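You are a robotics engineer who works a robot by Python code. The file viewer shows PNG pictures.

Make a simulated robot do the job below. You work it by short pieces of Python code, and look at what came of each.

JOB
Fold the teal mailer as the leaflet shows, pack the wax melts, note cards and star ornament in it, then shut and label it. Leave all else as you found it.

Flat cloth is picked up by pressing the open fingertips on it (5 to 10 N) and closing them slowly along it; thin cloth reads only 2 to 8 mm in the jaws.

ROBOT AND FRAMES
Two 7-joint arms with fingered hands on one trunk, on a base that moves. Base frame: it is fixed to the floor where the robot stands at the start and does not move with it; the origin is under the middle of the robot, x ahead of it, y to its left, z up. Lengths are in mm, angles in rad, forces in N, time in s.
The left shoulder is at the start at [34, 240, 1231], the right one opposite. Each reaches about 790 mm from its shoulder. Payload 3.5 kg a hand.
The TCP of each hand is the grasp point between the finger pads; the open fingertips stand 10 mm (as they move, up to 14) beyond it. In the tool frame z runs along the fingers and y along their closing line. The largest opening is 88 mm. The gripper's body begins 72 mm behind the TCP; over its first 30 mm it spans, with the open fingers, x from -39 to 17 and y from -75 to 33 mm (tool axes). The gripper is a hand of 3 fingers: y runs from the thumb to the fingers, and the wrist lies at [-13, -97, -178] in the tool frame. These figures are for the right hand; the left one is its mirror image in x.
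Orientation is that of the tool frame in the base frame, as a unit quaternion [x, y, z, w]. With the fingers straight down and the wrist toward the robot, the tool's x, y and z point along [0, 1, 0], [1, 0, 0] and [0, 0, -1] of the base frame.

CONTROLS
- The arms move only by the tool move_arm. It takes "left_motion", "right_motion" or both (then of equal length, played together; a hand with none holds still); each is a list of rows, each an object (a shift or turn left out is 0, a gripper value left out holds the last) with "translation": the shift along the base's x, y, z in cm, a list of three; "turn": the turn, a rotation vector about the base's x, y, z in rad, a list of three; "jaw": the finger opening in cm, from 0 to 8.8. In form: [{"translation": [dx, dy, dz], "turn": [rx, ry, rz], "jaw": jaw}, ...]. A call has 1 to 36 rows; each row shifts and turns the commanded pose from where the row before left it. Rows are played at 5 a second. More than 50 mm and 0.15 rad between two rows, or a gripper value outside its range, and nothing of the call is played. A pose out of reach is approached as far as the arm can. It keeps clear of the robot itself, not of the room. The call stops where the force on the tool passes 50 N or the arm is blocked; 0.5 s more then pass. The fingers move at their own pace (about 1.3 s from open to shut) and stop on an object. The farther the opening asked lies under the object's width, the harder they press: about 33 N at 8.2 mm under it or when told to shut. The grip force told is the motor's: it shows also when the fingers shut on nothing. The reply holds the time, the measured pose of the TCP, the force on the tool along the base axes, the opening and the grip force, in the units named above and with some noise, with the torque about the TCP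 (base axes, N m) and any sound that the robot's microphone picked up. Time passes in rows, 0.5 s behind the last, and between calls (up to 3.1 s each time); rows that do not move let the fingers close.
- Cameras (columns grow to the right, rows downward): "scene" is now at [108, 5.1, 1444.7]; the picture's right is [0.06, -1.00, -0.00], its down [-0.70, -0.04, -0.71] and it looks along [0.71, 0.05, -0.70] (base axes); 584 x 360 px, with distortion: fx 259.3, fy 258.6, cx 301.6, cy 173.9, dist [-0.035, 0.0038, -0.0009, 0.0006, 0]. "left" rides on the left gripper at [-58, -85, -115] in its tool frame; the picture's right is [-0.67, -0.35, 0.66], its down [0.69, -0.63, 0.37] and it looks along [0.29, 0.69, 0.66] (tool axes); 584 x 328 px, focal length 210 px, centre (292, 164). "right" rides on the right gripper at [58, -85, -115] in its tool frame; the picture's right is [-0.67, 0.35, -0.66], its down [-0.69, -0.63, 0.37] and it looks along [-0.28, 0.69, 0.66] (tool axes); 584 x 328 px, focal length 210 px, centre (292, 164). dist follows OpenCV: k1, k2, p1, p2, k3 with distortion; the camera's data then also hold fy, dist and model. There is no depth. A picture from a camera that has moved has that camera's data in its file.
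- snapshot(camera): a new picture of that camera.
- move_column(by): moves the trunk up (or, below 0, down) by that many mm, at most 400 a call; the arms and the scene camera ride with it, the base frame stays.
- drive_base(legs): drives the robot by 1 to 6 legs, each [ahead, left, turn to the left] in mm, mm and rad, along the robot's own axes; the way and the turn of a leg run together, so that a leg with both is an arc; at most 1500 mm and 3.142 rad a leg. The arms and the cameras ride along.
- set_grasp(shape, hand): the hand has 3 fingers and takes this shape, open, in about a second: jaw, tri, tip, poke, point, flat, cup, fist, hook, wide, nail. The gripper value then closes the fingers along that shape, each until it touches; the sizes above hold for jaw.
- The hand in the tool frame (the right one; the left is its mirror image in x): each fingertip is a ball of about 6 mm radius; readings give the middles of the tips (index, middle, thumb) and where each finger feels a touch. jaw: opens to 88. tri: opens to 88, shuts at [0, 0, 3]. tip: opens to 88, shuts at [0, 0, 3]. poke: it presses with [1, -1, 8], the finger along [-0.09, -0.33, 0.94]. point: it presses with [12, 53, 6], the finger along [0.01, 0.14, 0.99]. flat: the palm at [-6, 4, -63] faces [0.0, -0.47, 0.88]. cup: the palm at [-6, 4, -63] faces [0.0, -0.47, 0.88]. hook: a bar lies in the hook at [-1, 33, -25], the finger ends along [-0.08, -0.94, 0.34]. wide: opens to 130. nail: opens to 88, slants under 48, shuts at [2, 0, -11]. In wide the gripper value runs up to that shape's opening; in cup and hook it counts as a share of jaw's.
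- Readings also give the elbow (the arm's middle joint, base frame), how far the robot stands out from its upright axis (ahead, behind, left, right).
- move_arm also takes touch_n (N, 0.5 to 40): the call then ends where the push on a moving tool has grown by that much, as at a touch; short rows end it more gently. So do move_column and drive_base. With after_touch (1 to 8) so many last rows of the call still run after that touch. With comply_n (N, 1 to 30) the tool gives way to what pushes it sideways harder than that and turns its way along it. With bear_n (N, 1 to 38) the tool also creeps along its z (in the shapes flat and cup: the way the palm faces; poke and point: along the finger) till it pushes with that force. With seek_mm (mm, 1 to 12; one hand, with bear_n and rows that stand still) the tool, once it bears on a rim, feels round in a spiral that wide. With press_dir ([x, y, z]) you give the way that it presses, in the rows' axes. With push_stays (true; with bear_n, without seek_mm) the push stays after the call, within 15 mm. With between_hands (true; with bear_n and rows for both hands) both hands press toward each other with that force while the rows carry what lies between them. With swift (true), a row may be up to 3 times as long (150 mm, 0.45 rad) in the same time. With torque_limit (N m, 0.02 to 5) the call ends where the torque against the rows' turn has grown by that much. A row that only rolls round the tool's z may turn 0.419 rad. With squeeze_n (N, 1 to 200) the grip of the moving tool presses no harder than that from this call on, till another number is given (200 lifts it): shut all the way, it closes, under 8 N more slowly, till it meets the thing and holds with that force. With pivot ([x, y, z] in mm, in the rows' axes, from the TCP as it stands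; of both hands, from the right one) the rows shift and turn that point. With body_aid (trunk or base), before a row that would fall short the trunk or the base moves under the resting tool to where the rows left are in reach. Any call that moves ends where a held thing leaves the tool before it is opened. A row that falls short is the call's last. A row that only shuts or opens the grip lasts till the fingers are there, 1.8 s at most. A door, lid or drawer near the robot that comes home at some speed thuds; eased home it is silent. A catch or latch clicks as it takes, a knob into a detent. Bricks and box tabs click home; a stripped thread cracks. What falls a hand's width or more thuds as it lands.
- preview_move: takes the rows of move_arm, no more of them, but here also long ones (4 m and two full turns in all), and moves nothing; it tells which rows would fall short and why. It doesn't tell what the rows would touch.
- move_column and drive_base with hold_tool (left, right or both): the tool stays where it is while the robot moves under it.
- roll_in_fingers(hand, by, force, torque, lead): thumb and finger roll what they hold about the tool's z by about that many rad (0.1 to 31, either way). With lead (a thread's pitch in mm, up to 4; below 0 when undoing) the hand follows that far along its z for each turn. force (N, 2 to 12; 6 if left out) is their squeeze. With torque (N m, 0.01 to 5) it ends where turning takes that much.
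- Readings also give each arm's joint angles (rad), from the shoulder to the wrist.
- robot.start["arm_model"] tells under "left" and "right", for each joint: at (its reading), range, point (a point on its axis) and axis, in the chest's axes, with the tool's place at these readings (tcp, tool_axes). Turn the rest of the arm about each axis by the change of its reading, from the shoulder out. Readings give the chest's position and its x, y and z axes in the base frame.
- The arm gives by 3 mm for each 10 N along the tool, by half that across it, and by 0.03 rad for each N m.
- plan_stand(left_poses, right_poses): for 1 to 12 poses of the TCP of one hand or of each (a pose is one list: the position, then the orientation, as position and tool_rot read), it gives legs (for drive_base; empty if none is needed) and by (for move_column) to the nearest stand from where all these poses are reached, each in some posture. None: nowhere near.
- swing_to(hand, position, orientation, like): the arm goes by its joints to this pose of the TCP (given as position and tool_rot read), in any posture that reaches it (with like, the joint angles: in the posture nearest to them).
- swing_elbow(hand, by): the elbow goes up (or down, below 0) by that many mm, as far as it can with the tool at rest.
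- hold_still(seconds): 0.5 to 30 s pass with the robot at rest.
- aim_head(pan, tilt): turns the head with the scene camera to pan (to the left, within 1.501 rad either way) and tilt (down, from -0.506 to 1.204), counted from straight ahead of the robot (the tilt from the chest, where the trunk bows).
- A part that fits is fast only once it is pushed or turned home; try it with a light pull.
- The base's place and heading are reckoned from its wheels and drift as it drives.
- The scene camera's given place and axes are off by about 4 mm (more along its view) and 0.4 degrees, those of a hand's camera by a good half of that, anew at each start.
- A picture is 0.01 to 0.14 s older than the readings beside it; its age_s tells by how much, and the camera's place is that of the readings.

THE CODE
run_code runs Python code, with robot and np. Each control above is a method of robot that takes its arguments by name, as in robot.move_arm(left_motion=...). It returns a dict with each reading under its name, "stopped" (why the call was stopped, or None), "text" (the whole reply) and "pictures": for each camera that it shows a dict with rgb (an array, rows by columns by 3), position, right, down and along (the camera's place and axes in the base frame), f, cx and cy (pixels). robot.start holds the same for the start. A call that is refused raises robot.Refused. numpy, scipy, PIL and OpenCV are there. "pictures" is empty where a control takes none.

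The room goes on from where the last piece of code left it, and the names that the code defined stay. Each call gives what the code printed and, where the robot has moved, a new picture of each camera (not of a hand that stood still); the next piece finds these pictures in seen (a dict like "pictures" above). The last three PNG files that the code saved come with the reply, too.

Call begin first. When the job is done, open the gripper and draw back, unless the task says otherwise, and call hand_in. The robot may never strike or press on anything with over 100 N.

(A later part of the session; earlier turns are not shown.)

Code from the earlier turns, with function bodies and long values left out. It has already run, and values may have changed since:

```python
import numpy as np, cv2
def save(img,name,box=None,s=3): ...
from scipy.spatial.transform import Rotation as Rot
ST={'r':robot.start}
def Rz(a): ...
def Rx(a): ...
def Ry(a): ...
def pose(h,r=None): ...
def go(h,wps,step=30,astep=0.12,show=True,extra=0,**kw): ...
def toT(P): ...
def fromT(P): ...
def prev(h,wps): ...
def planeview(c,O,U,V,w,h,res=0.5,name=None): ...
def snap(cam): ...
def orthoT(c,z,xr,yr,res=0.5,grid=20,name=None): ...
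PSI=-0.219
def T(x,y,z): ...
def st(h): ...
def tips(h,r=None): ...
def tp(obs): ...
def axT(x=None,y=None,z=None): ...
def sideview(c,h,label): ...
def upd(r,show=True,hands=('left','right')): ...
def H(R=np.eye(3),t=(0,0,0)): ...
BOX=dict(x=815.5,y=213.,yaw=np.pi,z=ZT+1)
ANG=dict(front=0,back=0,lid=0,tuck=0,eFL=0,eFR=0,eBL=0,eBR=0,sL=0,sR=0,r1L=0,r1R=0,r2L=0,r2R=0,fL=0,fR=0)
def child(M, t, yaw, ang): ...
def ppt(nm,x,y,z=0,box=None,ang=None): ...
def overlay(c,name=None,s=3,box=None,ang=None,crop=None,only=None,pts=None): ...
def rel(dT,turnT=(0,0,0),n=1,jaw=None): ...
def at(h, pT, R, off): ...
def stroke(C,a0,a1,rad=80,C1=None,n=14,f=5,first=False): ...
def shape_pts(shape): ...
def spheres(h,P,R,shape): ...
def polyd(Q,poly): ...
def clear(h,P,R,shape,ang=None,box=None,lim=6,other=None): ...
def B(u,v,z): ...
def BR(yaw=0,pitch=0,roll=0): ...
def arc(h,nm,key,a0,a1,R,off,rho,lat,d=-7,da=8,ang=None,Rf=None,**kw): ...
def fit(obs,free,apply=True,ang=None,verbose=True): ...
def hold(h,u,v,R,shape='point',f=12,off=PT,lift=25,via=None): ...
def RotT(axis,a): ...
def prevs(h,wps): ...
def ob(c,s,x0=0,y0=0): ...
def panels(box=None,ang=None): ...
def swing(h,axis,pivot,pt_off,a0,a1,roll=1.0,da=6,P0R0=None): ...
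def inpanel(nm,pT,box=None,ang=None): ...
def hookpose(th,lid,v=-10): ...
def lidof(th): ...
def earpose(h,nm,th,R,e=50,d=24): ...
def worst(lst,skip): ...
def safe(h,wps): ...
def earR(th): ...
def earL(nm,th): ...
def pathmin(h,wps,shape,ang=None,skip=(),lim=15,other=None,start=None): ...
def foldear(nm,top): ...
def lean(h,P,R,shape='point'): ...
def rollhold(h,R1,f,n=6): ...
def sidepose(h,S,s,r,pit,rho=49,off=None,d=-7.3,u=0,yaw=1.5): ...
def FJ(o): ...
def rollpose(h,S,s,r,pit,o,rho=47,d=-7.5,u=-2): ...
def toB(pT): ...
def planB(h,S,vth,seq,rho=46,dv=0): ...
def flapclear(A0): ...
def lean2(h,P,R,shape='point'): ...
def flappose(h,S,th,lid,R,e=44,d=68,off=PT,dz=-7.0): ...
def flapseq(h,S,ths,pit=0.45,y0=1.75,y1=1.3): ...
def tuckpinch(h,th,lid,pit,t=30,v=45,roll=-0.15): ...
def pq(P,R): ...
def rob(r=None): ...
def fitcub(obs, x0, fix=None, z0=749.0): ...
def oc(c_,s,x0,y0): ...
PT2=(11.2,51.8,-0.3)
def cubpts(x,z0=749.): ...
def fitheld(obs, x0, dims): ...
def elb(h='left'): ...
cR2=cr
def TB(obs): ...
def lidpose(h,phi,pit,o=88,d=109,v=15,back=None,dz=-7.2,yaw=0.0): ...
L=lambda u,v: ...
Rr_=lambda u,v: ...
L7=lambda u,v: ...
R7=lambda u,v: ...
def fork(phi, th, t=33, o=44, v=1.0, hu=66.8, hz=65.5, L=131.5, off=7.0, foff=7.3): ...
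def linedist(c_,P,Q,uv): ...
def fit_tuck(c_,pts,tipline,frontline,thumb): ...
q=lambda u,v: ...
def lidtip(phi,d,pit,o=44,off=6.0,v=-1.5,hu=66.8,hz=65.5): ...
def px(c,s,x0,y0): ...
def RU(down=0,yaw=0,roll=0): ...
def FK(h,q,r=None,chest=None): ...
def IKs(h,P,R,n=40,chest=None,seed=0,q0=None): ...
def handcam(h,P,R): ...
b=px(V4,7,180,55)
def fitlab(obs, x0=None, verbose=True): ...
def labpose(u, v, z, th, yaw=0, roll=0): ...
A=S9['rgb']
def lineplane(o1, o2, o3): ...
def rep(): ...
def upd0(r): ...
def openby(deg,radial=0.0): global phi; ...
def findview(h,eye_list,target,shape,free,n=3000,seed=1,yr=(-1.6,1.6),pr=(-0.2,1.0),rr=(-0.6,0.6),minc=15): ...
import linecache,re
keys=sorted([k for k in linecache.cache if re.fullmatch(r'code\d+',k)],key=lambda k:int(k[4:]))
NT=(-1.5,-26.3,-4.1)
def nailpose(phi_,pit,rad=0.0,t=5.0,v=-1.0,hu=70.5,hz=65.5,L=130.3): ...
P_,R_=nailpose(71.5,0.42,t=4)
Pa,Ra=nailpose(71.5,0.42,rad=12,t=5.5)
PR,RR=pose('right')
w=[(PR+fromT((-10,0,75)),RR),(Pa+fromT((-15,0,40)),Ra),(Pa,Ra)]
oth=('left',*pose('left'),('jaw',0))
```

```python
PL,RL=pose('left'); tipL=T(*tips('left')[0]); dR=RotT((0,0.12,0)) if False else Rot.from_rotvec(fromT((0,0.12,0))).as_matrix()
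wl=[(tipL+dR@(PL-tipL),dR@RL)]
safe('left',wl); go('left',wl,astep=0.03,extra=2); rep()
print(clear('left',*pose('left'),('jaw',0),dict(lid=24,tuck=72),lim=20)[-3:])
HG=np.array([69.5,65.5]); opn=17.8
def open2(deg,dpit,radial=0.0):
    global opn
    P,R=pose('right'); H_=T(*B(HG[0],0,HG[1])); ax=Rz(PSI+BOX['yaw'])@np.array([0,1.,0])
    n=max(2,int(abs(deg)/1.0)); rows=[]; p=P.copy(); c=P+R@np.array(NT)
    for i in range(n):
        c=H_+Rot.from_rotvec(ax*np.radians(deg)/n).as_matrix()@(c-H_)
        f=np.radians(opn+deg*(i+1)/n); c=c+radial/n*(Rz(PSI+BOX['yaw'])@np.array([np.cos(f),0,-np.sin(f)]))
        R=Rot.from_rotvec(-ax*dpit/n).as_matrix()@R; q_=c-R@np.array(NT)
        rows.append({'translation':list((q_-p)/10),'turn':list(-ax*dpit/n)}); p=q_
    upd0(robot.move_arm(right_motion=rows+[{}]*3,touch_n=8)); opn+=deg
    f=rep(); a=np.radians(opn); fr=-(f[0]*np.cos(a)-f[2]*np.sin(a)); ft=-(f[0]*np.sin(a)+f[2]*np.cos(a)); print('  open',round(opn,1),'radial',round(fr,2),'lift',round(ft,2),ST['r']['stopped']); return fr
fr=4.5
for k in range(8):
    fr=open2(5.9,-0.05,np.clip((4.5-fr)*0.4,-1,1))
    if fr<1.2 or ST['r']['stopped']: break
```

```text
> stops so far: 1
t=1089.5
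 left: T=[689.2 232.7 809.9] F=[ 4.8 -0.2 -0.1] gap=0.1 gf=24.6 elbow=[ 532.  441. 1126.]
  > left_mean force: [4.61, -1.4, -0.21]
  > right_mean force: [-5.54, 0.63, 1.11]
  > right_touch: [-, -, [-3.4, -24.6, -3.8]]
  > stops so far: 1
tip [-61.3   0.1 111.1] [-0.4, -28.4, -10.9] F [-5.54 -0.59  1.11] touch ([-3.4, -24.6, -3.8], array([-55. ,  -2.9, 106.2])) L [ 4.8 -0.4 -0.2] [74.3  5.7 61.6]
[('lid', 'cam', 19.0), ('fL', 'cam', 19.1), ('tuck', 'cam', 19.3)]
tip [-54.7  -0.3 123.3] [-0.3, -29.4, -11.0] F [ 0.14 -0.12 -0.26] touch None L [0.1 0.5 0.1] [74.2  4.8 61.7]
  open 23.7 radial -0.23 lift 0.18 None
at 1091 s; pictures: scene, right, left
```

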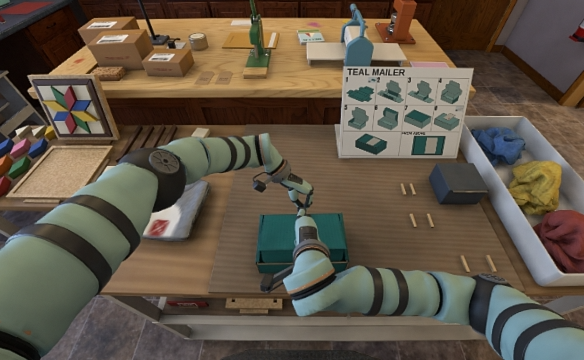

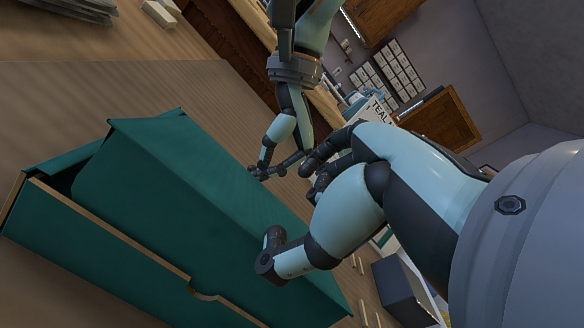

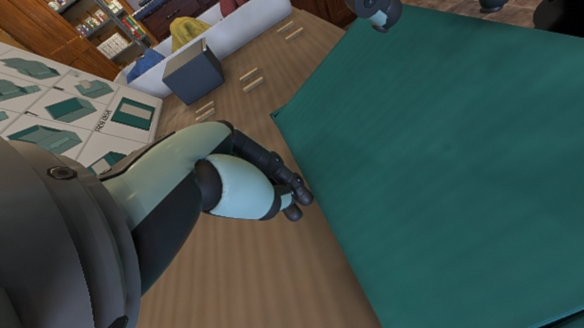

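```python
Q1=snap('right'); save(Q1['rgb'],'a.png',(0,80,380,328),4)
```

```text
at 1091 s; pictures: a.png
```

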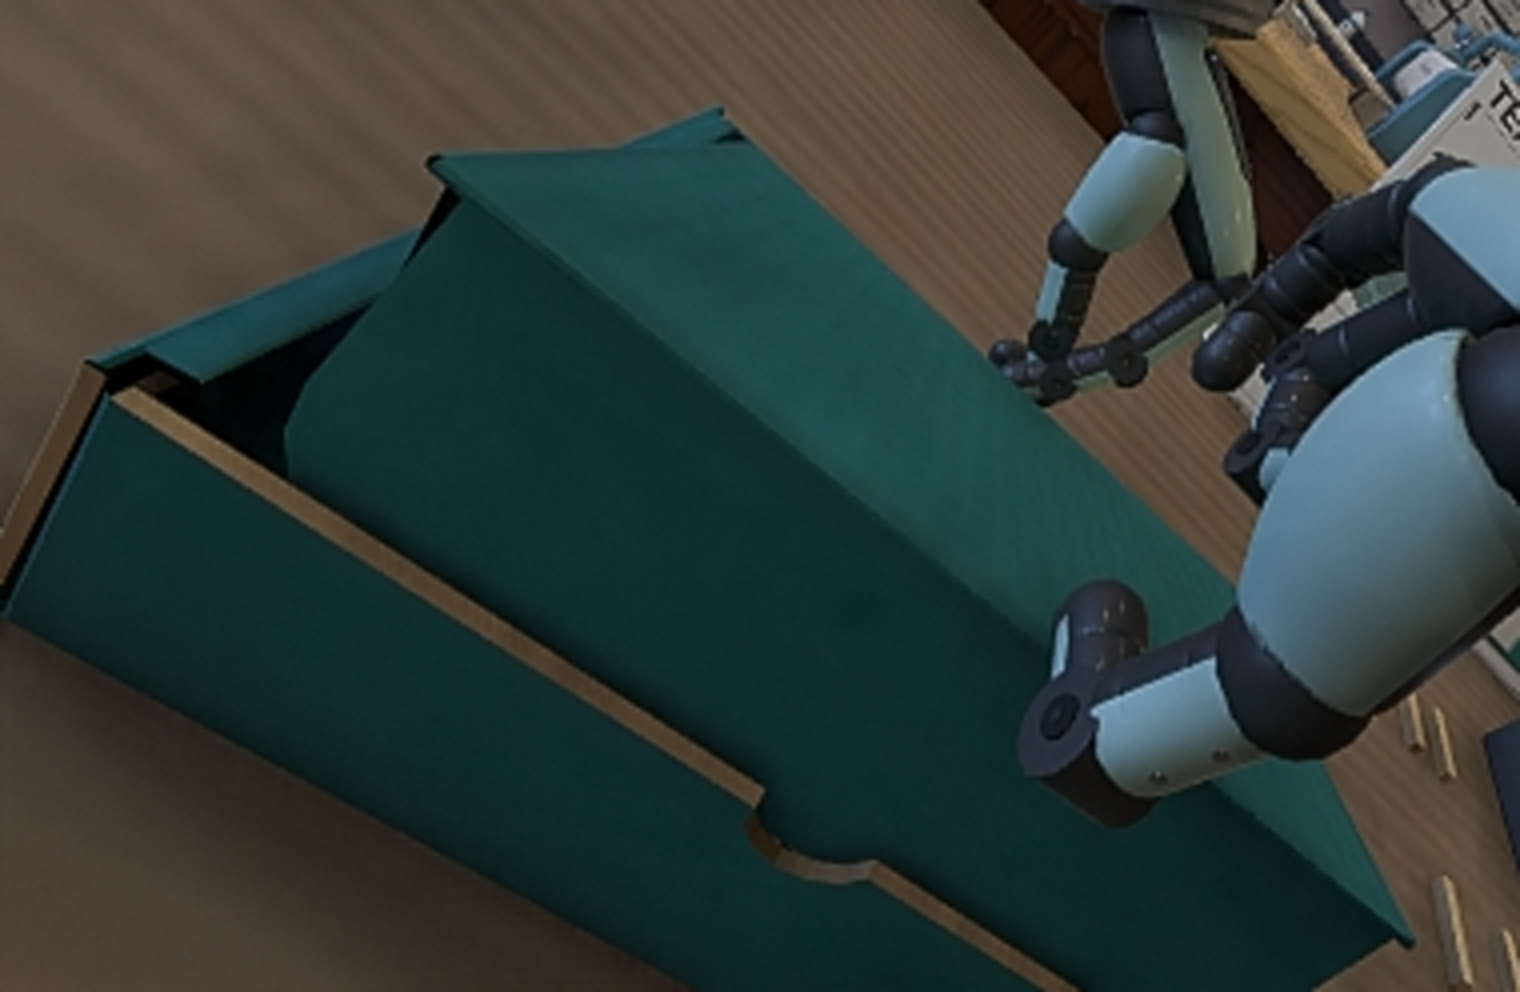

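```python
Rn=BR(0,0.55)
w=[(pose('right')[0]+fromT((-16,0,2)),None),(at('right',B(-68,-1,93),Rn,NT),Rn)]
w[0]=(w[0][0],pose('right')[1]); safe('right',w); go('right',w,step=8,astep=0.05,extra=2,show=False)
for k in range(12):
    upd0(robot.move_arm(right_motion=rel((4 if k<2 else 1.5,0,0))+[{}]*3,touch_n=10)); f=rep()
    if f[0]<-4.2 or ST['r']['stopped'] or toB(tips('right')[2])[0]>-61: break
opn=18.0; fr=-f[0]
for k in range(4):
    fr=open2(2.5,-0.02,np.clip((5-fr)*0.4,-1,1))
    if fr<1.2 or ST['r']['stopped']: break
```

```text
> stops so far: 1
  > stops so far: 1
tip [-71.8   0.6  97.1] [-0.3, -29.4, -11.0] F [-0.05  0.12  0.08] touch None L [ 0.2  0.  -0. ] [74.2  4.8 61.8]
tip [-67.2  -0.1  96.2] [-0.3, -29.4, -11.0] F [ 0.24  0.02 -0.2 ] touch None L [ 0.1  0.  -0.1] [74.2  4.8 61.8]
tip [-65.3   0.5  96.8] [-0.3, -29.4, -11.0] F [-0.19 -0.21 -0.07] touch None L [ 0.3  0.1 -0.2] [74.2  4.8 61.7]
tip [-64.2   1.8  96.9] [-0.3, -29.4, -11.0] F [-1.42 -0.18  0.26] touch ([-2.8, -25.8, -3.5], array([-57.2,  -0.7,  92.4])) L [ 0.7  0.1 -0.1] [74.2  4.8 61.9]
tip [-63.    0.9  97.8] [-0.3, -29.4, -11.0] F [-3.41 -0.33  0.77] touch ([-1.6, -27.9, -3.3], array([-57.7,  -0.4,  92. ])) L [ 2.8  0.6 -0.3] [73.9  5.7 62.2]
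tip [-60.8   1.8  98. ] [0.8, -28.9, -10.4] F [-5.28 -0.24  0.99] touch ([-2.7, -26.5, -4.2], array([-55.6,  -1.7,  93.9])) L [ 4.4  0.2 -0.6] [74.   6.2 61.4]
tip [-61.7   0.7 102.3] [-1.0, -30.1, -10.8] F [-5.21 -0.18  1.26] touch ([-3.7, -25.8, -4.1], array([-54.6,  -2. ,  98.7])) L [ 4.4  0.1 -0.9] [74.   6.1 61.3]
  open 20.5 radial 5.32 lift 0.64 None
tip [-59.    1.6 108.6] [0.1, -29.0, -11.3] F [-4.54 -0.41  1.45] touch ([-3.2, -25.9, -3.7], array([-52.6,  -1.7, 103.5])) L [ 4.   0.1 -0.3] [74.   6.1 61.4]
  open 23.0 radial 4.75 lift 0.44 None
tip [-56.6  -0.7 114.6] [-0.2, -29.2, -11.3] F [-3.86 -0.27  1.46] touch ([-3.7, -27.2, -3.4], array([-51.1,  -4.2, 108.6])) L [ 3.9 -0.1 -0.5] [74.   6.1 61.4]
  open 25.5 radial 4.11 lift 0.34 None
tip [-55.4   1.3 120.3] [0.1, -28.9, -11.6] F [-4.55 -0.07  1.28] touch ([-1.3, -25.9, -4.4], array([-49.4,  -0.1, 115.2])) L [ 4.5 -0.2 -0.2] [74.   6.1 61.4]
  open 28.0 radial 4.62 lift 1.01 None
at 1104 s; pictures: scene, right
```

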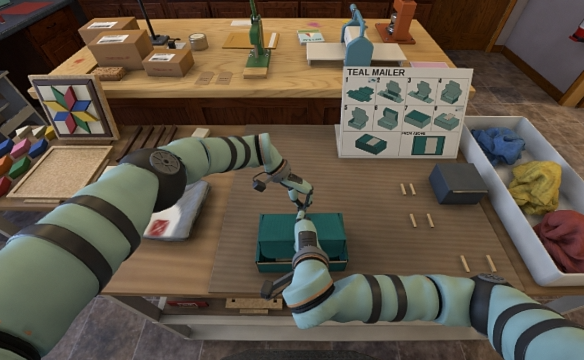

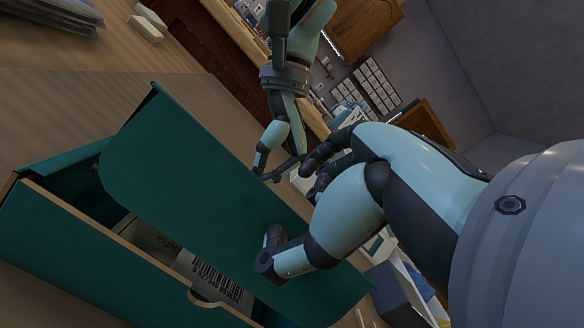

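```python
for k in range(8):
    fr=open2(4.7,-0.05,np.clip((4.5-fr)*0.4,-1,1))
    if fr<1.2 or ST['r']['stopped']: break
Q2=snap('right'); save(Q2['rgb'],'a.png',None,2)
```

```text
tip [-50.2   1.3 129.9] [-0.4, -29.6, -11.0] F [-3.78  0.03  1.6 ] touch ([-3.1, -27.5, -4.9], array([-45.8,  -1.5, 125.2])) L [ 3.8  0.2 -0.5] [73.9  6.1 61.4]
  open 32.7 radial 4.05 lift 0.7 None
tip [-42.5   1.4 139.2] [0.4, -27.8, -11.3] F [-3.89 -0.36  1.76] touch ([-3.4, -25.6, -5.0], array([-38.2,  -2.4, 134.2])) L [ 3.5  0.1 -0.2] [73.8  6.1 61.4]
  open 37.4 radial 4.16 lift 0.96 None
tip [-37.8   0.9 147.4] [0.9, -30.6, -11.0] F [-3.55 -0.7   1.82] touch ([-2.5, -27.4, -4.2], array([-32.6,  -2.5, 142. ])) L [ 3.1 -0.2 -0.6] [73.8  6.1 61.4]
  open 42.1 radial 3.85 lift 1.03 None
tip [-30.    1.1 156.8] [-0.5, -29.0, -11.2] F [-4.14  0.53  2.81] touch ([-3.1, -26.2, -4.0], array([-25.4,  -1.5, 150.6])) L [ 4.  -0.2 -0.5] [73.9  6.1 61.5]
  open 46.8 radial 4.88 lift 1.09 None
tip [-21.4   0.6 163.5] [0.0, -29.4, -10.7] F [-3.67 -0.71  2.38] touch ([-2.3, -27.6, -3.4], array([-18. ,  -1.7, 156.8])) L [3.9 0.6 0. ] [73.7  6.  61.4]
  open 51.5 radial 4.15 lift 1.39 None
tip [-14.2   1.1 170.2] [0.0, -29.4, -10.7] F [-2.92  0.05  2.19] touch ([-2.5, -25.9, -3.7], array([ -9.6,  -1.4, 163.9])) L [ 3.9 -0.  -0.2] [73.7  6.  61.4]
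  open 56.2 radial 3.44 lift 1.21 None
tip [ -5.2   1.3 178. ] [0.4, -28.7, -11.5] F [-3.65  0.51  4.09] touch ([-1.6, -25.9, -3.9], array([ -1.5,  -0.7, 170.8])) L [ 3.9 -0.  -0.3] [73.6  6.  61.5]
  open 60.9 radial 5.35 lift 1.2 None
tip [  2.7   1.6 183.7] [0.3, -30.4, -11.1] F [-3.11  0.13  4.08] touch ([-3.9, -27.2, -4.1], array([  6.4,  -2.6, 176.9])) L [ 3.5 -0.1 -0.5] [73.6  6.  61.5]
  open 65.6 radial 5.0 lift 1.15 None
at 1117 s; pictures: scene, right, a.png
```

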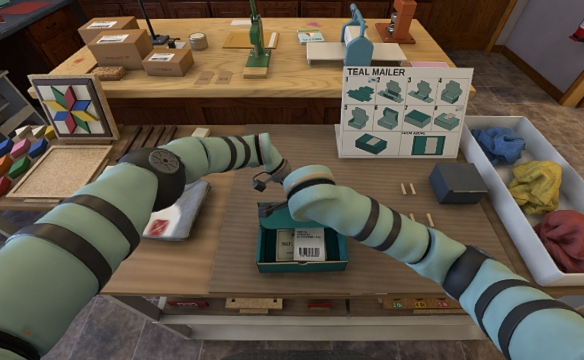

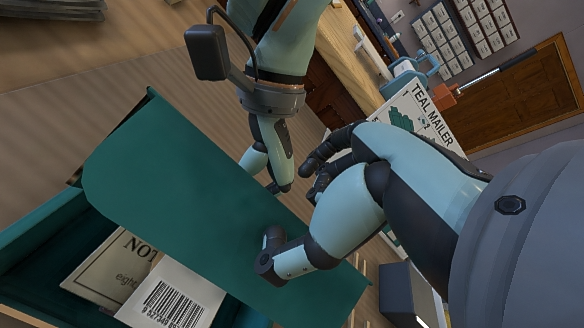

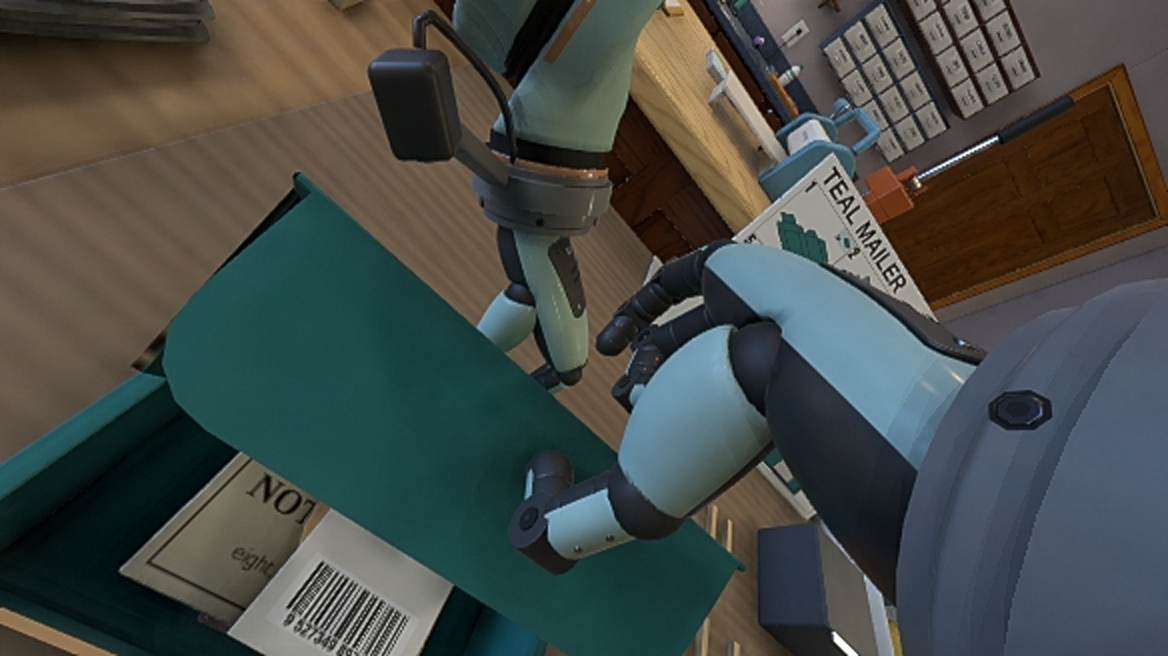

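```python
for k in range(3):
    fr=open2(-7,0.07,np.clip((3.5-fr)*0.4,-1,1))
a=np.radians(opn); out=np.array([-np.cos(a),0,np.sin(a)])
upd(robot.move_arm(right_motion=rel(out*8,n=8)+rel(out*25,n=3)+[{}]*3))
Q3=snap('right'); Q3S=snap('scene'); save(Q3['rgb'],'a.png',None,2.5); save(Q3S['rgb'],'b.png',(230,170,380,300),7)
```

```text
tip [-11.4   2.1 173. ] [0.3, -30.4, -11.1] F [-2.62  0.2   2.9 ] touch ([-2.7, -27.6, -4.7], array([ -7.8,  -0.9, 167. ])) L [ 3.4  0.1 -0.3] [73.6  6.  61.4]
  open 58.6 radial 3.84 lift 0.73 None
tip [-23.9   1.1 164.6] [0.3, -30.4, -11.1] F [-3.12 -1.47  3.24] touch ([-2.7, -27.3, -4.1], array([-19.4,  -1.9, 158.4])) L [ 3.3  0.3 -0.2] [73.5  5.9 61.5]
  open 51.6 radial 4.48 lift 0.43 None
tip [-34.9   0.5 153. ] [0.3, -30.4, -11.1] F [-2.66  0.7   2.52] touch ([-3.4, -26.9, -3.6], array([-29.5,  -3.2, 146.7])) L [ 2.9 -0.2  0. ] [73.5  5.9 61.5]
  open 44.6 radial 3.66 lift 0.07 None
t=1127.4
 left: T=[689.2 232.4 809.9] F=[0.8 0.1 0.1] gap=0.1 gf=24.9 elbow=[ 529.  442. 1129.]
 right: T=[583.8 227.  921.6] F=[ 0.6 -0.6  0.3] gap=44.3 gf=0.1 elbow=[410. -52. 956.]
  > left_mean force: [0.75, -0.06, -0.04]
  > right_mean force: [-0.29, 0.16, -0.17]
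  > stops so far: 1
at 1127 s; pictures: scene, right, a.png, b.png
```

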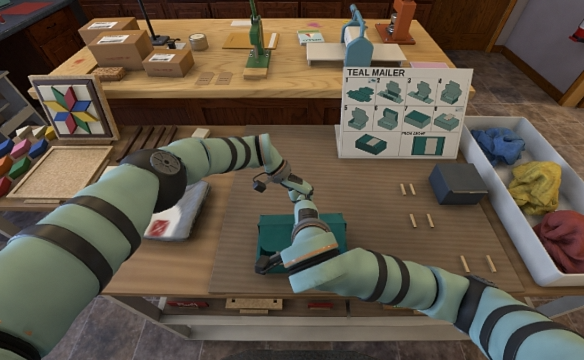

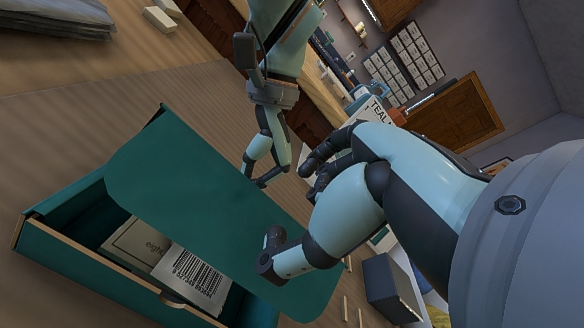

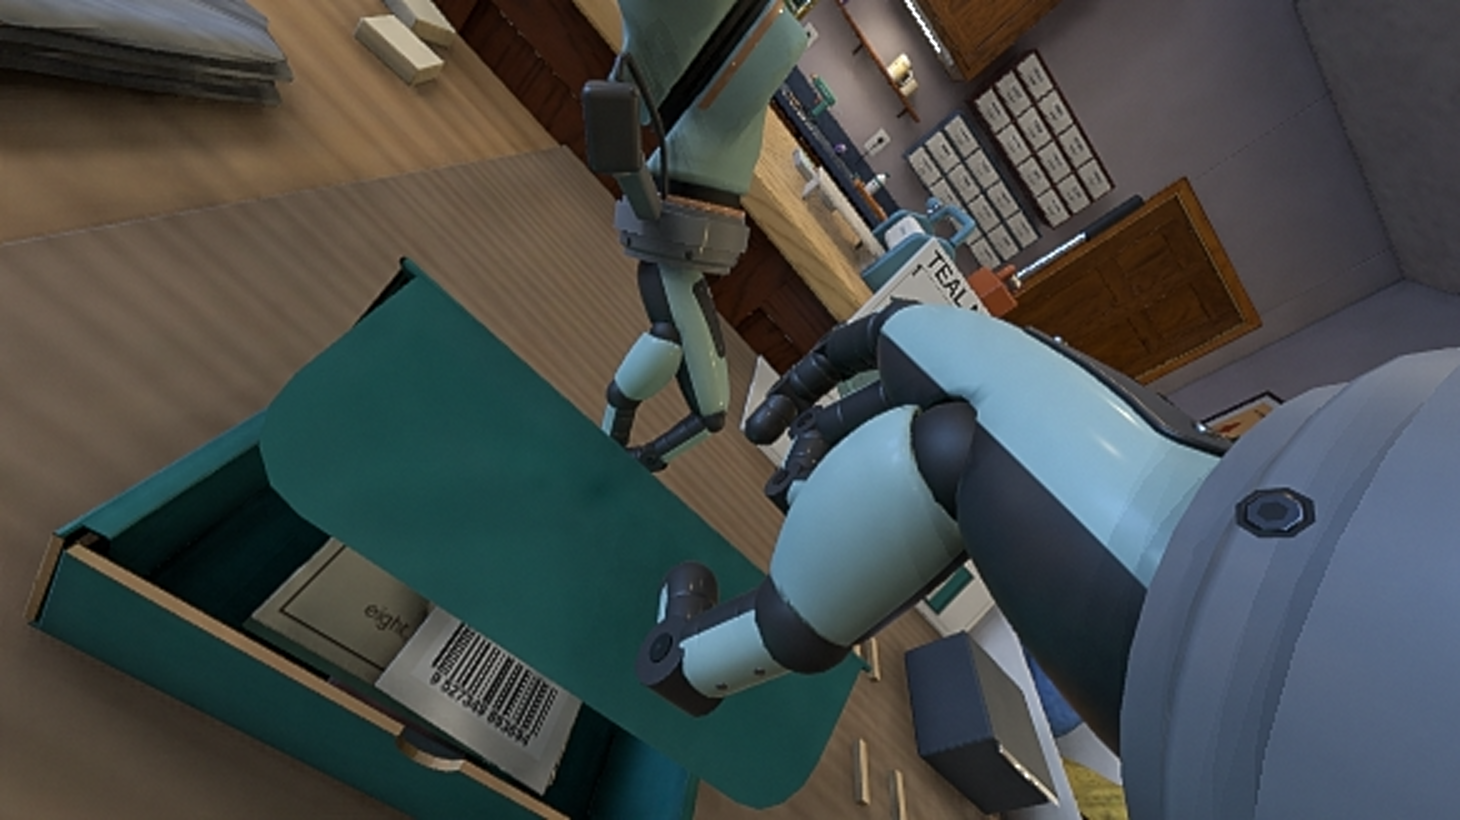

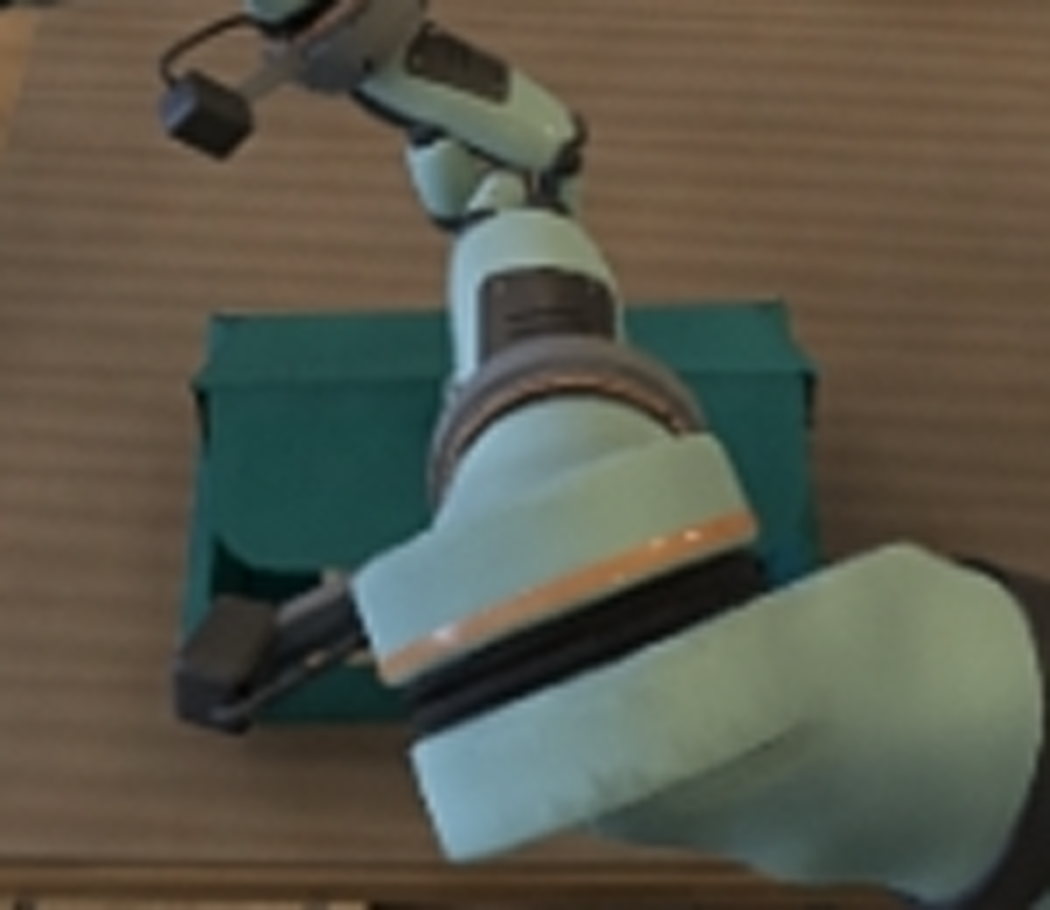

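```python
o=ob(Q3,2.5)
ANG.update(lid=46,tuck=80,back=90)
obs=[o('sL',(65,69),55,535),o('sL',(0,69),28,625),o('front',(63.5,-103.5),70,547),o('front',(63.5,-11),405,735),o('front',(63.5,11),462,768),o('lid',(131.5,97),404,258),o('lid',(131.5,-97),870,668),o('tuck',(56,74),296,506),o('tuck',(56,-74),725,795)]
fit(obs,['x','y','yaw','lid','tuck'])
overlay(Q3,'a.png',2.5)
PL,RL=pose('left')
wl=[(PL+fromT((18,0,3)),RL),(PL+fromT((25,10,70)),RL),(T(*B(90,170,150)),BR(-1.5,0.1,-0.1)),(T(*B(20,200,130)),BR(-1.45,0.3,0))]
print(pathmin('left',wl,('jaw',0),lim=15)); safe('left',wl); go('left',wl,step=20)
upd(robot.set_grasp(shape='point',hand='left'),False)
Rh=BR(-1.45,0.3,0); Ph=at('left',B(-10,106.5,67+6),Rh,PT2)
wl=[(Ph+fromT([0,12,28]),Rh),(Ph+[0,0,8],Rh)]
print(pathmin('left',wl,'point',lim=15)); safe('left',wl); go('left',wl,step=12,extra=2)
print(toB(tips('left')[0]).round(1))
Q4=snap('right'); Q4L=snap('left'); overlay(Q4,'b.png',5,crop=(0,90,200,270),pts=[tips('left')[0]],only=['sL','r1L','r2L','front']); overlay(Q4L,'c.png',3,crop=(200,0,584,328),only=['sL','r1L','r2L','front','lid','tuck','fL'])
```

```text
{'x': 610.7, 'y': 231.5, 'yaw': 0.032, 'lid': 42.5, 'tuck': 90.4} res [0.6 2.7 3.1 3.4 1.9 1.8 1.  3.  3.4]
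{'back': ('idx3', 8.0, 0), 'lid': ('idx3', 8.6, 0)}
  > stops so far: 1
t=1132.0
 left: T=[624.3 433.4 878.6] F=[-1.2  0.2  0.6] gap=0.1 gf=25.4 elbow=[ 423.  702. 1197.]
  > stops so far: 1
  > stops so far: 1
{'fL': ('idx3', 9.7, 1), 'sL': ('idx3', 5.3, 1), 'r1L': ('idx3', 5.2, 1), 'r2L': ('idx3', 6.0, 1)}
  > stops so far: 1
t=1135.5
 left: T=[599.  387.7 814.9] F=[ 0.2 -0.9 -0.3] gap=0.1 gf=0.1 elbow=[ 441.  685. 1148.]
  > left_mean force: [0.48, -0.11, 0.01]
  > right_mean force: [-0.2, 0.04, 0.4]
  > stops so far: 1
[-12.2 105.3  81.9]
at 1136 s; pictures: scene, left, a.png, b.png, c.png
```

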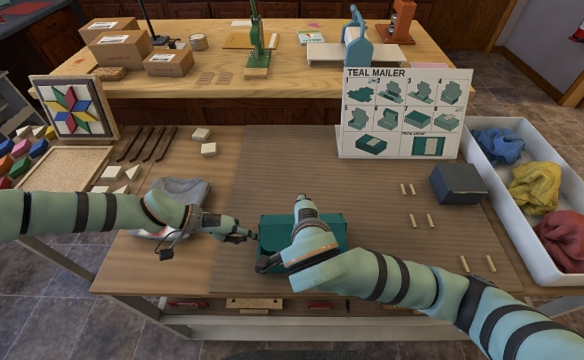

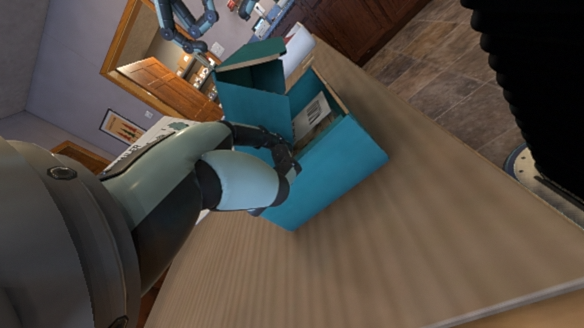

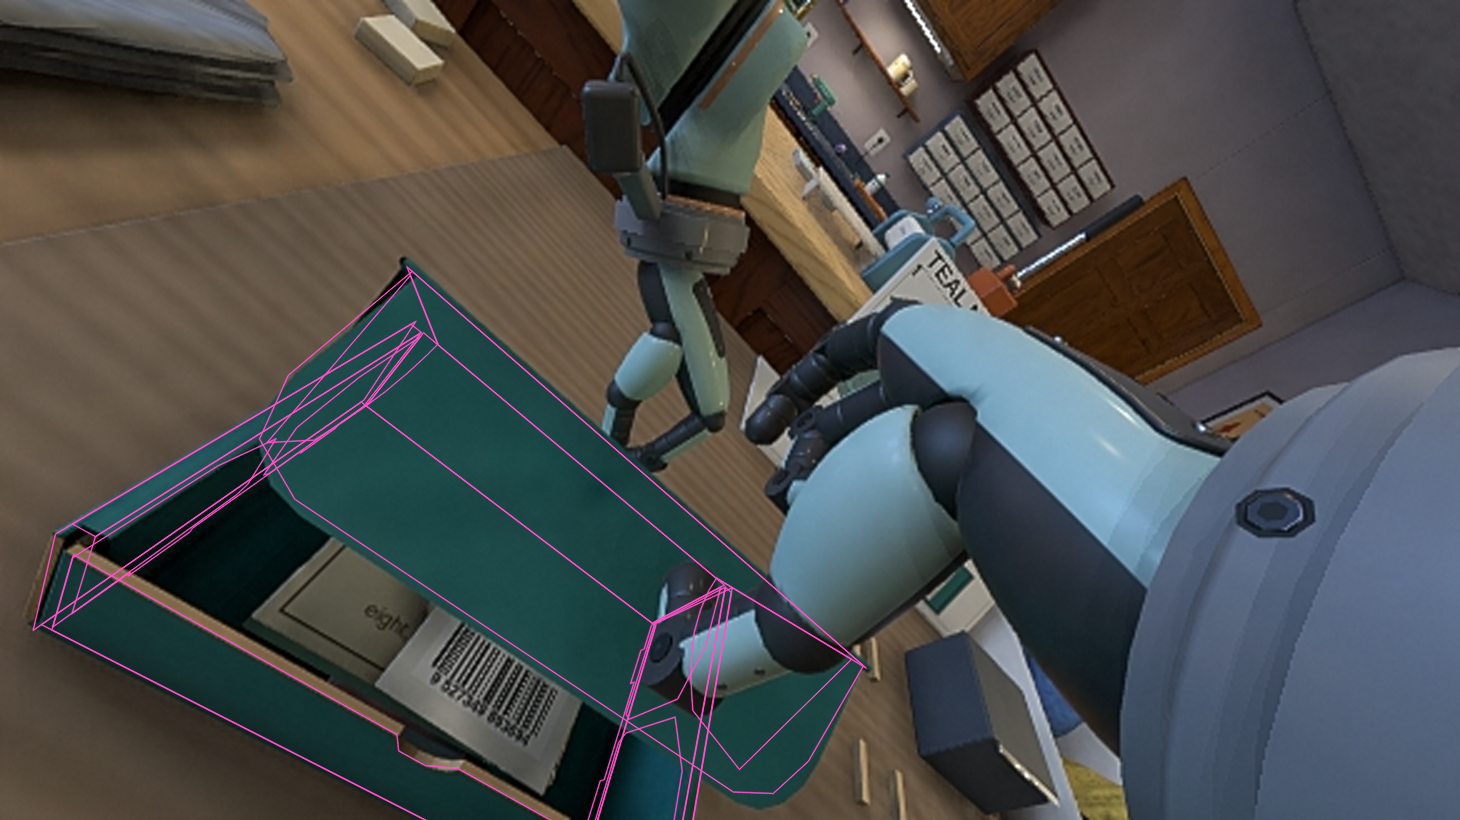

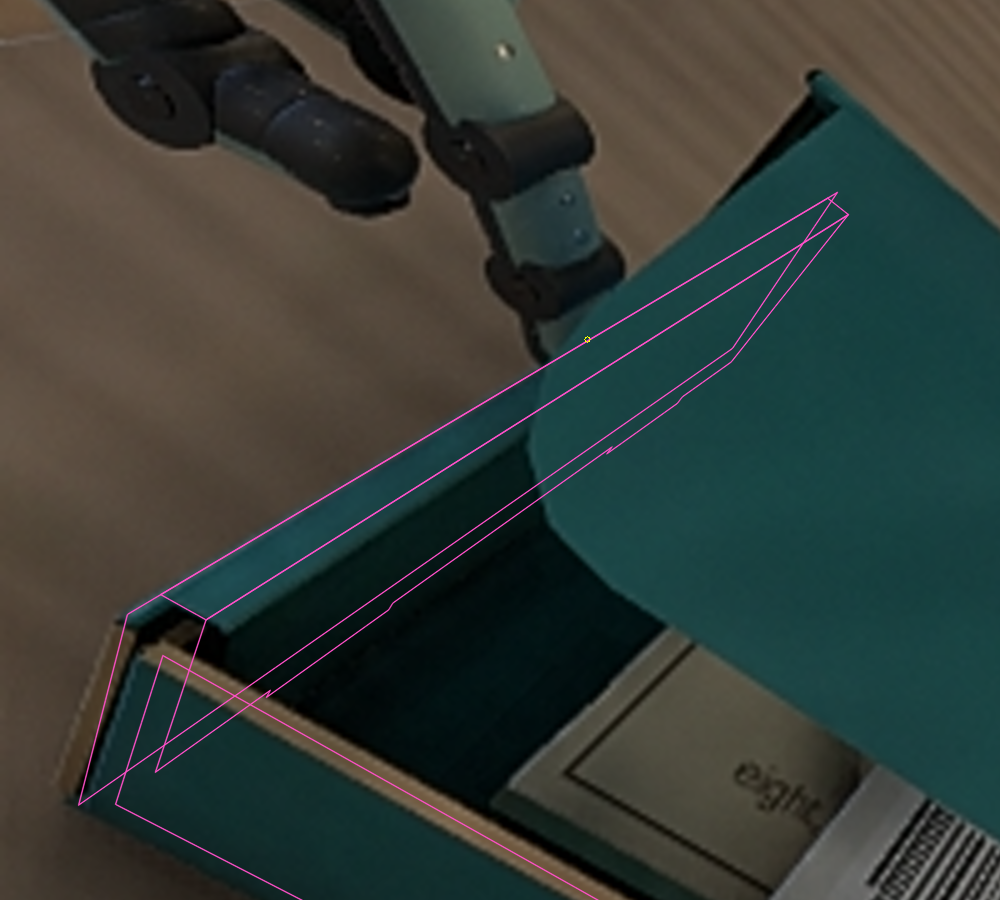

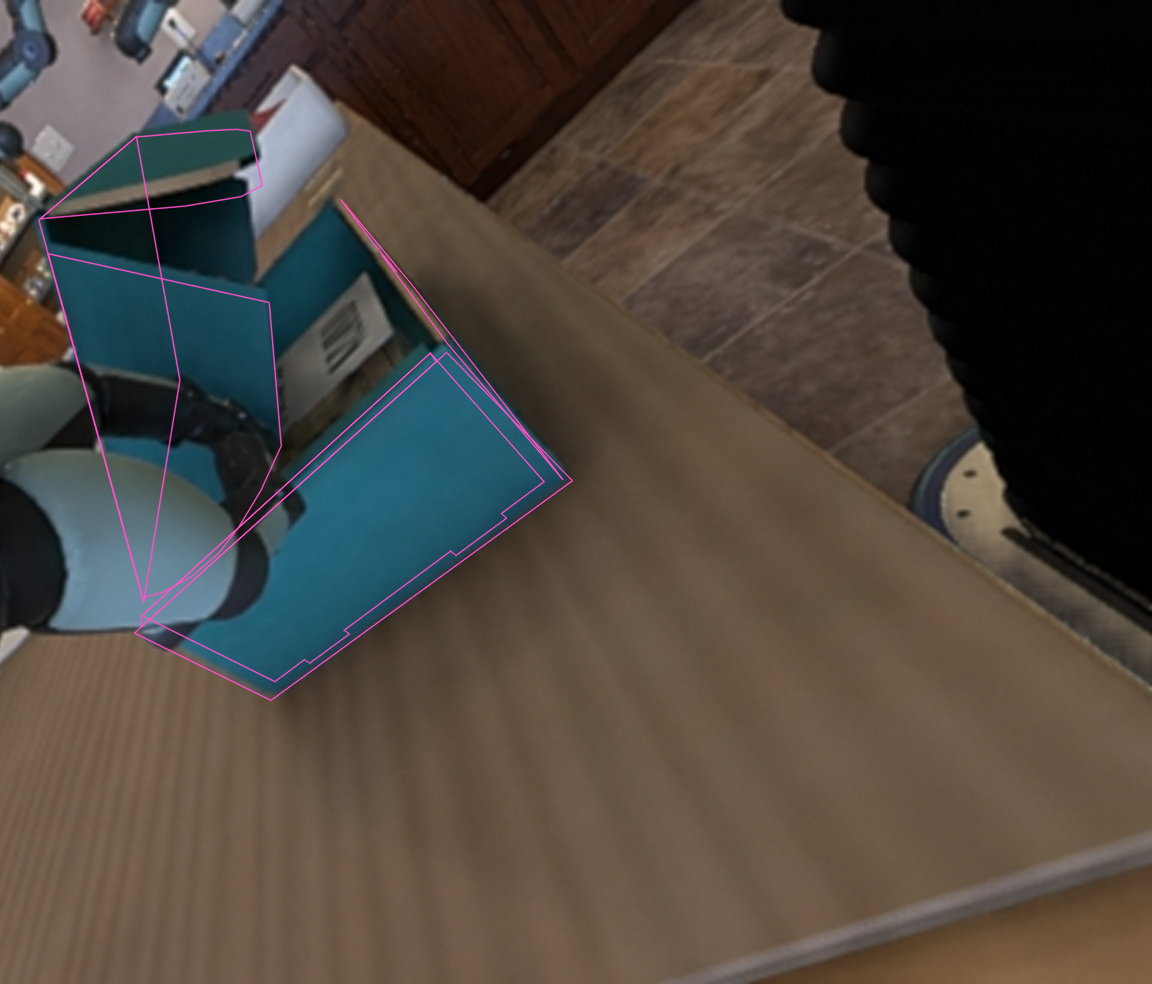

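```python
o2=ob(Q4L,3,200,0); o3=ob(Q4,5,0,90)
obs2=obs+[o2('sL',(65,69),447,345),o2('sL',(0,69),570,478),o2('sL',(0,-69),272,695),o2('front',(63.5,103.5),336,199),o2('lid',(131.5,97),40,220),o2('tuck',(56,74),262,160),o2('tuck',(56,-74),250,112)]
fit(obs2,['x','y','yaw','lid','tuck'])
l_=px(Q4L,3,200,0); r_=px(Q4,5,0,90)
print('wall outer',TB([l_(447,345),r_(113,622)]),'inner',TB([l_(425,343),r_(228,631)]),'lidFL',TB([l_(40,220),r_(815,70)]))
print('label NL',TB([l_(397,333),px(Q3,2.5,0,0)(375,686)]),'NR',TB([l_(367,272),px(Q3,2.5,0,0)(549,793)]))
print(toB(tips('left')[0]).round(1))
```

```text
{'x': 611.0, 'y': 231.4, 'yaw': 0.038, 'lid': 42.4, 'tuck': 85.3} res [0.4 3.4 4.1 2.6 1.1 1.9 0.3 2.7 7.  1.7 0.8 1.7 1.1 1.4 1.6 2.8]
wall outer (array([-70.2, 109.9,  67.6]), array([0.3, 0.3])) inner (array([-65.7, 101.6,  68.4]), array([0., 0.])) lidFL (array([-21.7,  97.9, 162.5]), array([0.7, 0.7]))
label NL (array([-54.1,  21.6,  40.9]), array([0.7, 0.7])) NR (array([-57.2, -54.8,  42.4]), array([1., 1.]))
[-11.8 105.5  81.9]
at 1136 s; pictures: none, as the robot has not moved
```

```python
upd(robot.move_arm(left_motion=rel([0,0.5,-6],n=2)+[{}]*2),False)
upd(robot.move_arm(left_motion=[{}]*12,bear_n=10,press_dir=[0,0,-1],push_stays=True),True,('left',)); print(toB(tips('left')[0]).round(1))
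def edgepose(phi_,pp,th=85,v=-10,yaw=0.25,gap_=7.5,over=14):
    f=np.radians(phi_); a_=np.radians(phi_+th)
    E=np.array([66.8,65.5])+131.5*np.array([-np.sin(f),np.cos(f)])+57*np.array([-np.sin(a_),np.cos(a_)])
    q=np.radians(pp); F=E-gap_*np.array([np.cos(q),np.sin(q)])+over*np.array([np.sin(q),-np.cos(q)])
    R=BR(yaw,q-0.14); return at('right',B(F[0],v,F[1]),R,PT2),R
oth=('left',*pose('left'),'point')
EP=[]
for ph,pp in [(42,50),(32,47),(20,42),(8,35),(-4,28),(-16,21),(-28,15),(-38,12)]:
    P,R=edgepose(ph,pp); EP.append((P,R)); print(ph,toB(toT(P)).round(),clear('right',P,R,'point',dict(lid=ph,tuck=85),lim=6,other=oth))
Pq,Rq=edgepose(42,50,gap_=22); Pq2,_=edgepose(42,50,gap_=24,over=-20)
app=[(pose('right')[0]+fromT((-25,-10,0)),pose('right')[1]),(Pq2,Rq),(Pq,Rq)]
print(prevs('right',app+EP)); print(pathmin('right',app,'point',lim=20,other=oth))
```

```text
> stops so far: 1
t=1139.3
 left: T=[600.5 387.8 800.5] F=[ 0.6 -0.1 11. ] gap=80.7 gf=0.1 elbow=[ 433.  681. 1133.]
  > left_mean force: [0.43, 1.68, 6.9]
  > left_still pressing with: 10
  > left_touch: [[-12.0, 52.8, 2.3], -, -]
  > right_mean force: [-0.07, 0.01, 0.06]
  > stops so far: 1
[-10.1 105.   69.2]
42 [-95. -30.  79.] []
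32 [-85. -31. 103.] []
20 [-68. -31. 130.] [('tuck', 'idx2', 5.9), ('tuck', 'idx3', 5.9)]
8 [-48. -32. 153.] [('tuck', 'idx2', 5.8), ('tuck', 'idx3', 5.8)]
-4 [-25. -33. 172.] [('tuck', 'idx2', 5.7), ('tuck', 'idx3', 5.7)]
-16 [  2. -33. 185.] [('tuck', 'idx2', 5.7), ('tuck', 'idx3', 5.7)]
-28 [ 30. -34. 191.] [('tuck', 'idx2', 5.6), ('tuck', 'idx3', 5.6)]
-38 [ 54. -34. 189.] [('tuck', 'idx2', 5.4), ('tuck', 'idx3', 5.4)]
every row is in reach
{'lid': ('idx3', 2.8, 1), 'tuck': ('idx3', 2.6, 1)}
at 1139 s; pictures: scene, left
```

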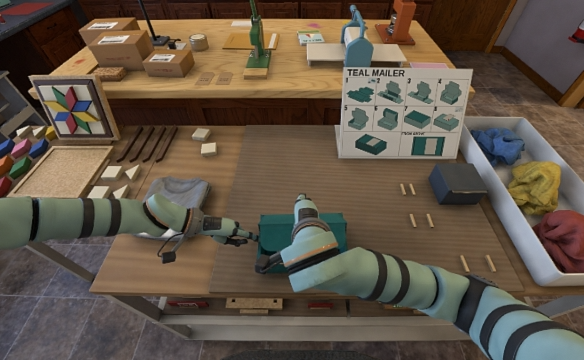

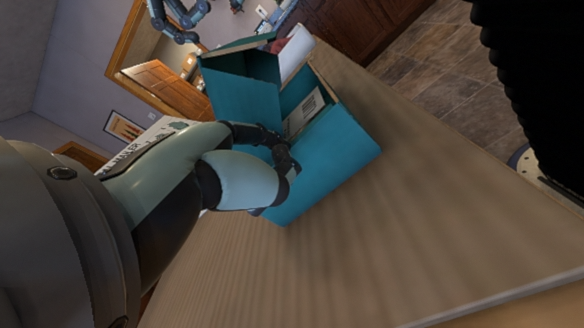

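```python
PR,RR=pose('right')
w=[(PR+fromT((-45,-25,12)),BR(0.1,0.4))]
print(pathmin('right',w,('nail',46),lim=20,other=oth),clear('right',*w[0],'point',lim=25)); safe('right',w); go('right',w,step=20,show=False)
upd(robot.set_grasp(shape='point',hand='right'),False)
Pq3,_=edgepose(42,50,gap_=8,over=-45)
app=[(Pq3,Rq),(Pq2,Rq),(Pq,Rq)]
print(pathmin('right',app,'point',lim=20,other=oth)); safe('right',app+EP)
go('right',app,step=15,extra=2,touch_n=6)
print(toB(tips('right')[0]).round(1))
Q5L=snap('left'); overlay(Q5L,'c.png',4,crop=(150,0,400,200),only=['front','lid','tuck'])
```

```text
{} []
  > left_still pressing with: 10
  > stops so far: 1
  > left_still pressing with: 10
  > stops so far: 1
  > left_still pressing with: 10
  > stops so far: 1
{'tuck': ('idx3', 19.3, 2)}
  > left_still pressing with: 10
  > stops so far: 1
t=1149.1
 right: T=[508.  198.5 818.9] F=[ 0.  -0.6  0.2] gap=80.7 gf=0.0 elbow=[ 398. -130.  978.]
  > left_mean force: [-0.27, 0.29, 9.91]
  > left_still pressing with: 10
  > left_touch: [[-12.0, 51.8, 3.2], -, -]
  > right_mean force: [0.59, -0.36, -0.01]
  > stops so far: 1
[-68.9  -7.1 105.7]
at 1149 s; pictures: scene, right, left, c.png
```

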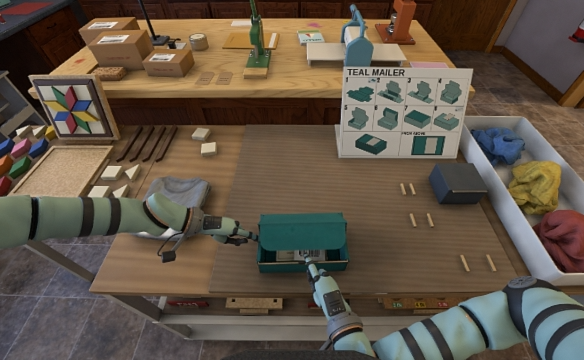

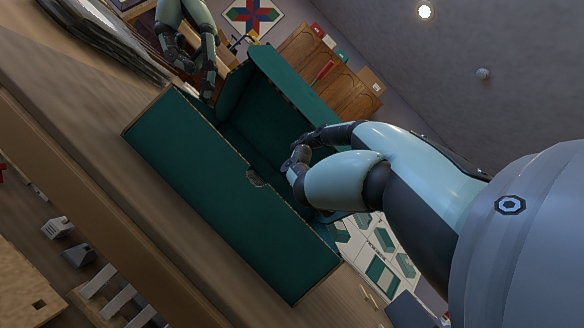

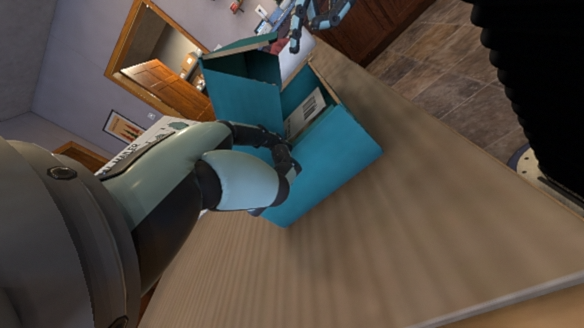

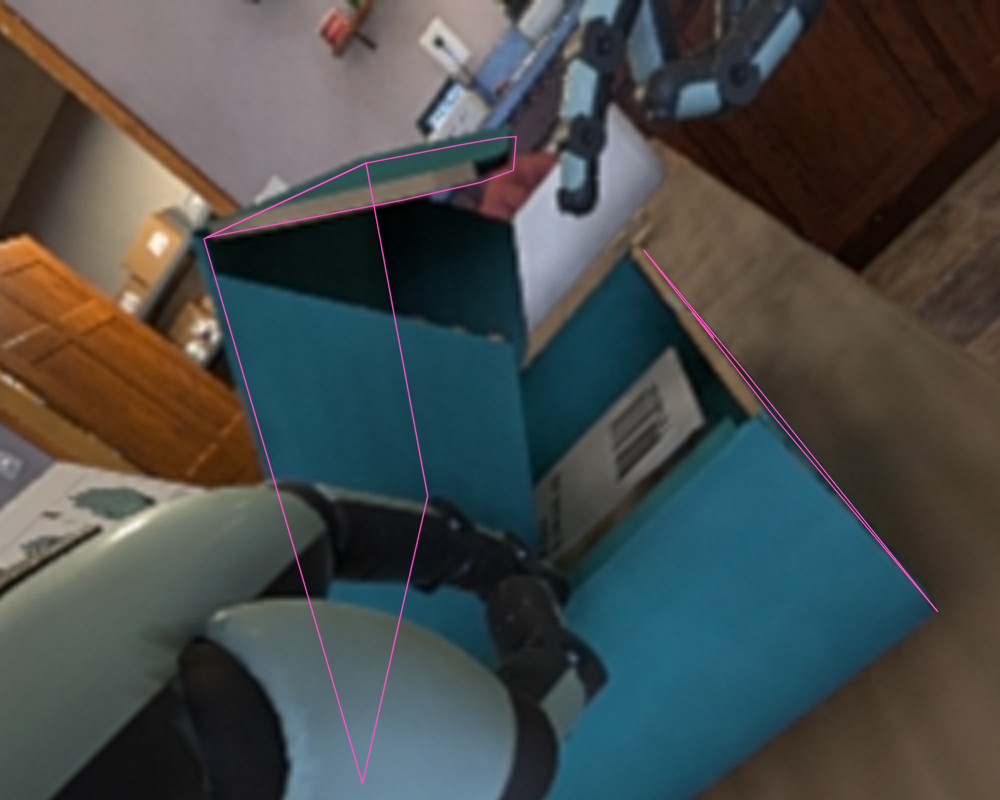

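```python
go('right',EP[:3],step=6,astep=0.05,extra=3,touch_n=6)
go('right',EP[3:5],step=6,astep=0.05,extra=3,touch_n=6)
Q6L=snap('left'); Q6=snap('right'); overlay(Q6,'a.png',2,ang=dict(lid=-4),only=['front','lid','tuck','sL','sR'])
```

```text
> left_still pressing with: 10
  > stops so far: 1
t=1153.9
 right: T=[545.5 195.6 878.7] F=[-0.4  0.6  0. ] gap=0.0 gf=0.1 elbow=[ 433. -146. 1018.]
  > left_mean force: [-0.12, 0.32, 9.97]
  > left_still pressing with: 10
  > left_touch: [[-12.3, 51.5, 2.6], -, -]
  > right_mean force: [-0.14, 0.11, -0.4]
  > right_touch: [[10.1, 53.2, -18.9], -, -]
  > stops so far: 1
  > left_still pressing with: 10
  > stops so far: 1
t=1157.0
 right: T=[588.3 198.8 920.9] F=[-0.6 -0.1 -0.6] gap=0.0 gf=0.0 elbow=[ 472. -139. 1062.]
  > left_mean force: [-0.3, -0.01, 9.74]
  > left_still pressing with: 10
  > left_touch: [[-12.1, 51.8, 3.0], -, -]
  > right_mean force: [-0.38, 0.1, -0.51]
  > right_touch: [[10.3, 54.0, -21.5], -, -]
  > stops so far: 1
at 1157 s; pictures: scene, right, a.png
```

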